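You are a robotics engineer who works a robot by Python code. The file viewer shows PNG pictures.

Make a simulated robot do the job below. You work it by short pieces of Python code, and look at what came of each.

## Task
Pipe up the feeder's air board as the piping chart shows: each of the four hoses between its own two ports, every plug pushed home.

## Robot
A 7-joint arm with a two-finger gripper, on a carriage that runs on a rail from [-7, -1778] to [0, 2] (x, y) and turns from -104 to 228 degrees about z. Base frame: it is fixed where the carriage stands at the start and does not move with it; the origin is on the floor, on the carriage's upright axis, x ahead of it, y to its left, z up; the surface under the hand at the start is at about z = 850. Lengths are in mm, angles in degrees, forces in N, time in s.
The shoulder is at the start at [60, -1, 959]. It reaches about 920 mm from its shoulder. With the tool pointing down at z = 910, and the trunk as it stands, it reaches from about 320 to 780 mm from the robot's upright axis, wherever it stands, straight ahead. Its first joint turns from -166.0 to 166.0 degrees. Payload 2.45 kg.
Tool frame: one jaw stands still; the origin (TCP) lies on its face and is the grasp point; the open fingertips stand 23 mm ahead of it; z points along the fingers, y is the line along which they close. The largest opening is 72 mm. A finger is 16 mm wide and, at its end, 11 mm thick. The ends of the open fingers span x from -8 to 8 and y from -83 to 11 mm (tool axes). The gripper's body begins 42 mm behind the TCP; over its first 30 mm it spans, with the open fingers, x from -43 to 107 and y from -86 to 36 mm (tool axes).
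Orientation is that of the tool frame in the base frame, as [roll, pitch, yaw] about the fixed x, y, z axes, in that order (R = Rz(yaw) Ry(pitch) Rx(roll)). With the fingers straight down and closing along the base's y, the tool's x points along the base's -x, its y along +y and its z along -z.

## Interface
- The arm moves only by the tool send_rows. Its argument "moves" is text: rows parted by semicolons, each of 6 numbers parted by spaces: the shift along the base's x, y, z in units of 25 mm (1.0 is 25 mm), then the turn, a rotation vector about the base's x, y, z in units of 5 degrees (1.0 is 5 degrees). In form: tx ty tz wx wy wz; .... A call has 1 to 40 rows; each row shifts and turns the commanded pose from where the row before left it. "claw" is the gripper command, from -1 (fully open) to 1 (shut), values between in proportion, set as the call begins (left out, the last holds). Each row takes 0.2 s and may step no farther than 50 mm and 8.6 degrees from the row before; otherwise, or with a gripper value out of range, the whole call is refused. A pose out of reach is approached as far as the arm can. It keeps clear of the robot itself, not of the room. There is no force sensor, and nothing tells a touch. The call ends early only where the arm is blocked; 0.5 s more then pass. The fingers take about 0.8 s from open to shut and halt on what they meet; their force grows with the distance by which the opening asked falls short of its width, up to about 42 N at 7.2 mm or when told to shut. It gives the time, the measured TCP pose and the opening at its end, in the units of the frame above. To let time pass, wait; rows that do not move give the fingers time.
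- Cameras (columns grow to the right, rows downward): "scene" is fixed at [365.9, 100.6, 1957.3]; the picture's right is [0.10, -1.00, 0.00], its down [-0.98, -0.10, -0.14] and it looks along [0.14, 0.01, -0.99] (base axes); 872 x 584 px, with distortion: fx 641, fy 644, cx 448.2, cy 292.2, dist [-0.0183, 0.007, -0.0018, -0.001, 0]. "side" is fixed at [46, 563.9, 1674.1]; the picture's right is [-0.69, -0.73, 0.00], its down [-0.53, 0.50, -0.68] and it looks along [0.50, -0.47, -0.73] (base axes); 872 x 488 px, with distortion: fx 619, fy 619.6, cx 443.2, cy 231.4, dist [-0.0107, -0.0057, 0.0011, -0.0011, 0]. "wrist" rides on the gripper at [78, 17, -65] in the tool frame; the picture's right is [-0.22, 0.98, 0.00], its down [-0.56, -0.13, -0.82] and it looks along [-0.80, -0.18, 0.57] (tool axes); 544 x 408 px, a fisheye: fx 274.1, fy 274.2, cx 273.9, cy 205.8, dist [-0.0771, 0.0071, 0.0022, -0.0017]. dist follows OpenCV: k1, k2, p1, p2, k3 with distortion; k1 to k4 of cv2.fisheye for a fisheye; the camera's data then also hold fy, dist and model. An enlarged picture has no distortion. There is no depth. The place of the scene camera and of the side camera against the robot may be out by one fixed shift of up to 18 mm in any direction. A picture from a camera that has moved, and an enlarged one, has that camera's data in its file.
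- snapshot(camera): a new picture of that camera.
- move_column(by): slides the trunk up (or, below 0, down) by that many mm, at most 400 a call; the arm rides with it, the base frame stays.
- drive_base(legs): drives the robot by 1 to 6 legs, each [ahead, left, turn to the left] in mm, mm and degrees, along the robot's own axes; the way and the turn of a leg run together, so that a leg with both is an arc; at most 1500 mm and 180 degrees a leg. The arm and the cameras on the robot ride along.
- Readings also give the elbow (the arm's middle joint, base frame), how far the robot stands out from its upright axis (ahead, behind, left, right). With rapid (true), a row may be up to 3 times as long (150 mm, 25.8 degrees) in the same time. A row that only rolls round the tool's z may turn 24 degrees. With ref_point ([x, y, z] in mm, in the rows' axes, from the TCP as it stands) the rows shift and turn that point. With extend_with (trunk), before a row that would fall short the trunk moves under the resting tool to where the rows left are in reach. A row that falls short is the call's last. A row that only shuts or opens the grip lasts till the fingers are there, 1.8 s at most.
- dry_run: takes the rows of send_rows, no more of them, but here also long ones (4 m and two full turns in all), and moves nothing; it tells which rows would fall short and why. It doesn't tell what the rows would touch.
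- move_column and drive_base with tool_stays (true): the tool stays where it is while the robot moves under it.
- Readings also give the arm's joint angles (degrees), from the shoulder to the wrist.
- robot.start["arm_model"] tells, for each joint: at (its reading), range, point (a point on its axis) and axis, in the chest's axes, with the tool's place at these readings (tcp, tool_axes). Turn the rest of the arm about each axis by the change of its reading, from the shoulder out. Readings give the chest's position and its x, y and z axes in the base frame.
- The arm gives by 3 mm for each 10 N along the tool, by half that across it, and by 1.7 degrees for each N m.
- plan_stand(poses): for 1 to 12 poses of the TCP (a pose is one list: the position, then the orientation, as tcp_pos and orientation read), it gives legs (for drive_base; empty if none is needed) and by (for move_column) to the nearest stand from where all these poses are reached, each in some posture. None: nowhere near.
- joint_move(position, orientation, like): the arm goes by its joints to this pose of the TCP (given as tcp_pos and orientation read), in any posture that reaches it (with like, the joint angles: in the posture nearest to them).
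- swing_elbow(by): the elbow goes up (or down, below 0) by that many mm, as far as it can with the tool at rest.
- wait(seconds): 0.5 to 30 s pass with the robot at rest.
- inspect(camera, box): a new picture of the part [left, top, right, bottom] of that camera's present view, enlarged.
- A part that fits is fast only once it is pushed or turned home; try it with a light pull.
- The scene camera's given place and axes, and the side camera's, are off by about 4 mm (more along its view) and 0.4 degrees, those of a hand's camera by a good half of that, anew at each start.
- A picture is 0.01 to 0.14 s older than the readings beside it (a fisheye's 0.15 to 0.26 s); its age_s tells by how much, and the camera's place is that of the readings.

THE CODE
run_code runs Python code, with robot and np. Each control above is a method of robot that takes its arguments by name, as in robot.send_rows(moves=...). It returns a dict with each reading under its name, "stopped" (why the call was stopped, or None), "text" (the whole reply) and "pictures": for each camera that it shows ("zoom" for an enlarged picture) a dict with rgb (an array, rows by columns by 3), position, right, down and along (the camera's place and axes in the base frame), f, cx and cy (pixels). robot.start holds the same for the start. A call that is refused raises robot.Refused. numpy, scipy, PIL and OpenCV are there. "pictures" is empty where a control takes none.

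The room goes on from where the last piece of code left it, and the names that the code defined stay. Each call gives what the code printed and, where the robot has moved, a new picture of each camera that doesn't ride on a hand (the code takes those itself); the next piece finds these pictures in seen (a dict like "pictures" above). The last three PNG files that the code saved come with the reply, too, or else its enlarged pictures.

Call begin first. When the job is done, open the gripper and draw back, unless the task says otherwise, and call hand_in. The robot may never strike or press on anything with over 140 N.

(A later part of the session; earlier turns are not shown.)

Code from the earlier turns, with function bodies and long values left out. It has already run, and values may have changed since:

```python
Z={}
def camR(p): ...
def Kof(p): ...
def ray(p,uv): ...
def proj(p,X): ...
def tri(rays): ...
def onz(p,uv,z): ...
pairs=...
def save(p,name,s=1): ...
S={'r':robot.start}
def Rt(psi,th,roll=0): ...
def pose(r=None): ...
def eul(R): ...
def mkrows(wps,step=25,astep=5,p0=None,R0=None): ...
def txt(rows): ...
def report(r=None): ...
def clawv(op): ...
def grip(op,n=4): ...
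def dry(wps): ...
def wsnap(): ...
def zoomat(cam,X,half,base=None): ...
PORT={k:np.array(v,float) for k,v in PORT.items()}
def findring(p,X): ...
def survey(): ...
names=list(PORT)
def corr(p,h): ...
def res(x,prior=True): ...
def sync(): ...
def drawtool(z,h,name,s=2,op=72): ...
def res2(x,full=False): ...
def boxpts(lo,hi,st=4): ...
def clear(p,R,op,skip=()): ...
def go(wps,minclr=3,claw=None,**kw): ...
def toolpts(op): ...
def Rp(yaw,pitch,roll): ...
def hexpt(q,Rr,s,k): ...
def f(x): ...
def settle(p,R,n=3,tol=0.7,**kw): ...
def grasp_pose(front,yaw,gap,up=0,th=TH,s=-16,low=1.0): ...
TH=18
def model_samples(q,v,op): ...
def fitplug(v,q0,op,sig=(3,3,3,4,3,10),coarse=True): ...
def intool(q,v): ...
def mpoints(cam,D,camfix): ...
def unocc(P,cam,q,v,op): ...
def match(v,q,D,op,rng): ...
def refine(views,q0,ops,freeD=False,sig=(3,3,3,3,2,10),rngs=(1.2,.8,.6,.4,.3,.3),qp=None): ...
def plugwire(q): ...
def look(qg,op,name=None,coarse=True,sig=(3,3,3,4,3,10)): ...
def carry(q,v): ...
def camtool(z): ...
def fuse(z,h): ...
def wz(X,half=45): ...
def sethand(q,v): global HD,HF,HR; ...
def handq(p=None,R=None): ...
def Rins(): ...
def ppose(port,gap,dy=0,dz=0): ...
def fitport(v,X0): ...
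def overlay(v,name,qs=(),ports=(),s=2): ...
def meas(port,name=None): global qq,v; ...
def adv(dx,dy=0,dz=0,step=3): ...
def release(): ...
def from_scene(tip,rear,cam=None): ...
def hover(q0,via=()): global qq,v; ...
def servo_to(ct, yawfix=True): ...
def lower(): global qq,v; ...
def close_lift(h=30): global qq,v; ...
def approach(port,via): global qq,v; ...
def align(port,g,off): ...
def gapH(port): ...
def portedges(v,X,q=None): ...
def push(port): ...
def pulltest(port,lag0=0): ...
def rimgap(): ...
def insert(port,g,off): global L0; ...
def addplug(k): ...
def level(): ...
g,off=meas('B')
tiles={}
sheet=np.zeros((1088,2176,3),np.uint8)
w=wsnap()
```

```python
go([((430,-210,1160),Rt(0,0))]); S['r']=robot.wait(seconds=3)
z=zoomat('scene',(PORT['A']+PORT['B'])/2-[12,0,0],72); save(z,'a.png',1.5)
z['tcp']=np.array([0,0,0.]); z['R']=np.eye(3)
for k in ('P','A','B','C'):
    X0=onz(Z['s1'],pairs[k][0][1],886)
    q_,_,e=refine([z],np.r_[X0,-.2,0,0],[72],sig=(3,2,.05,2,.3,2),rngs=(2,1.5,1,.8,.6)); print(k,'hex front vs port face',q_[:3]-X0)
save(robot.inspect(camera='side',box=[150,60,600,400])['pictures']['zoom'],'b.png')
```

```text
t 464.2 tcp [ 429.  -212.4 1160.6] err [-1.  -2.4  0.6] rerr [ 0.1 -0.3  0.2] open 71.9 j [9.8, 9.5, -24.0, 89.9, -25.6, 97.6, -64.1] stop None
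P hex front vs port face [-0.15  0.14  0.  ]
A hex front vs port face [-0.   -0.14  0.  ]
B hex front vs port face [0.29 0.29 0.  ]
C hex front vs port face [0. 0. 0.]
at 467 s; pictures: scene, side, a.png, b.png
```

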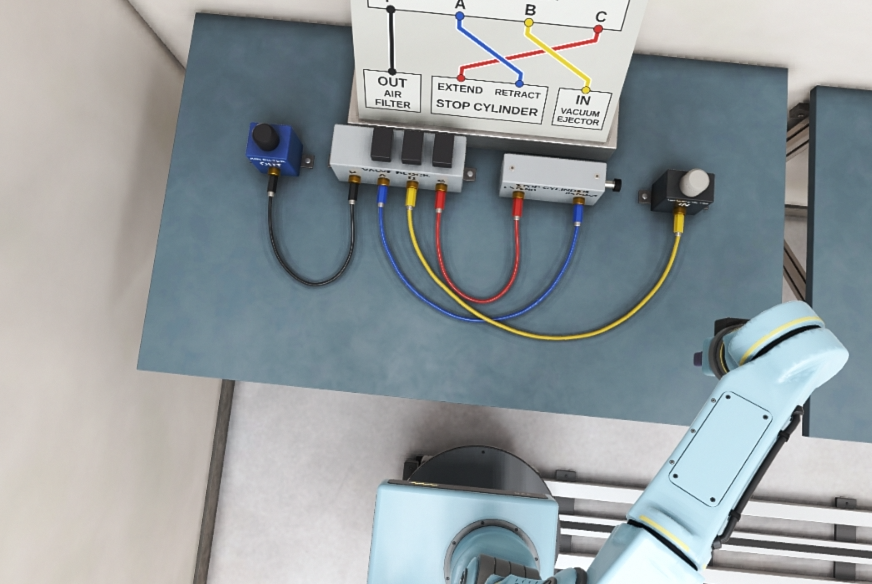

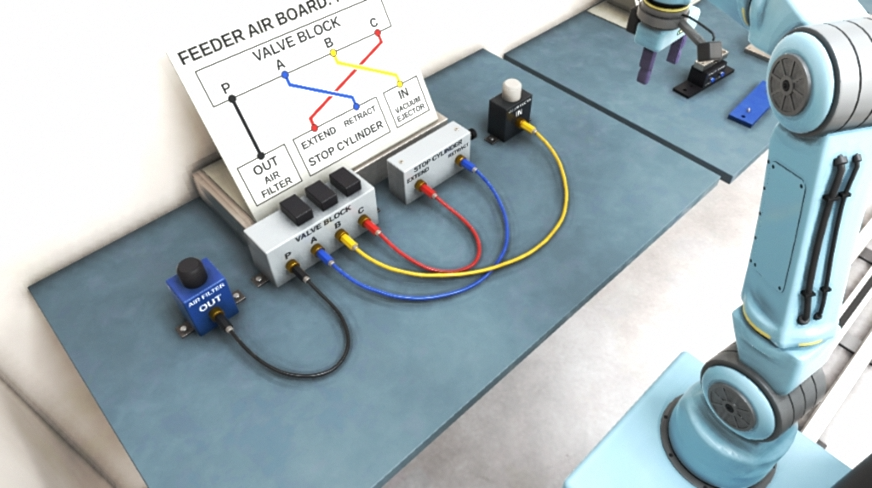

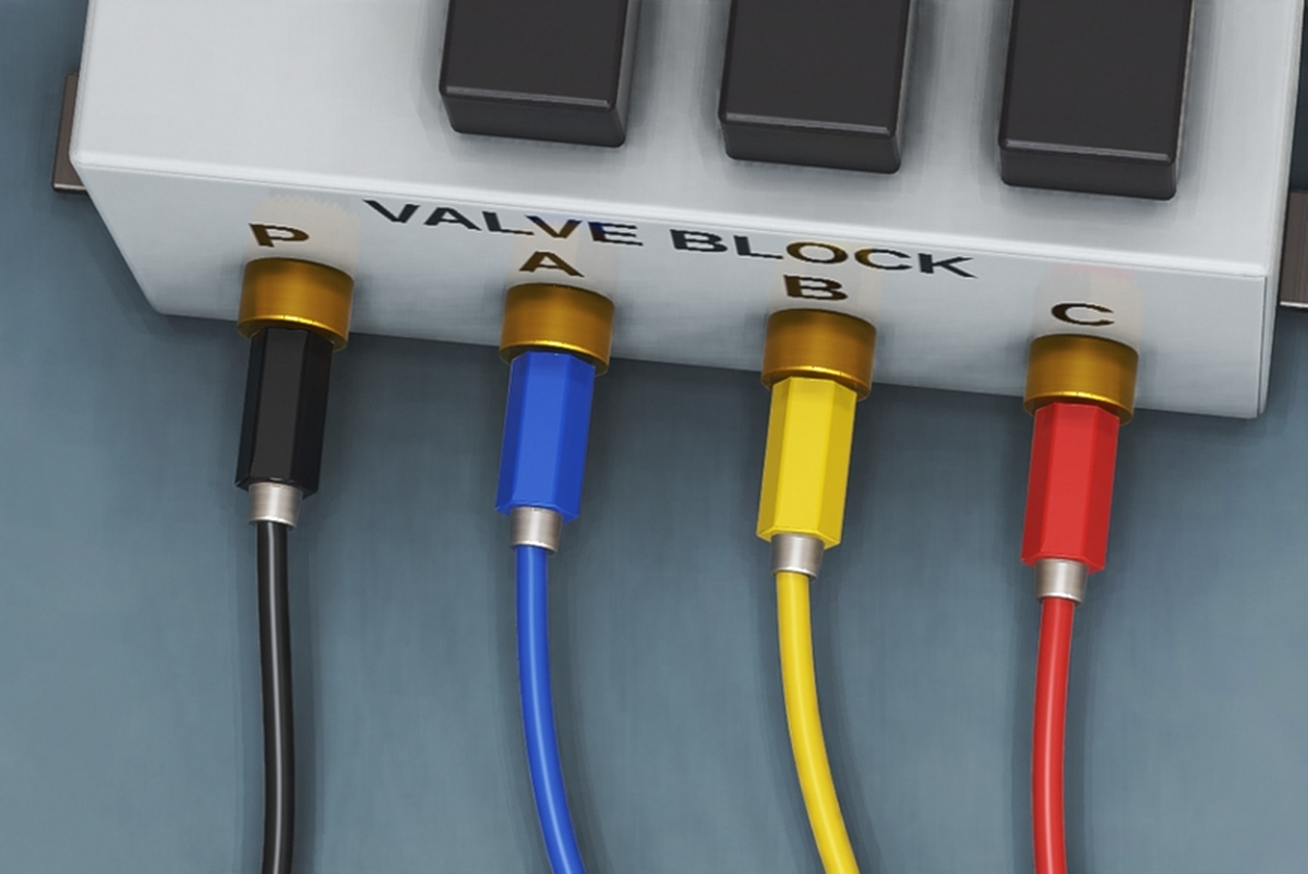

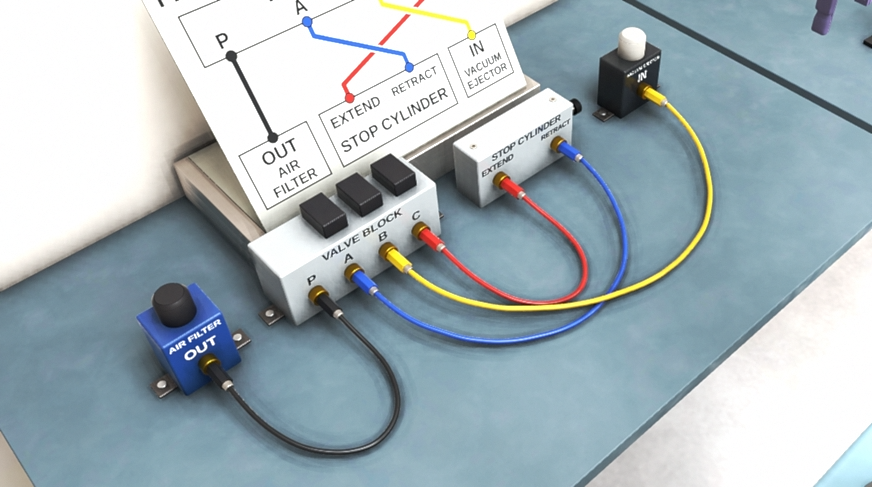

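Request:
hand_in()

```text
Handed in.
```

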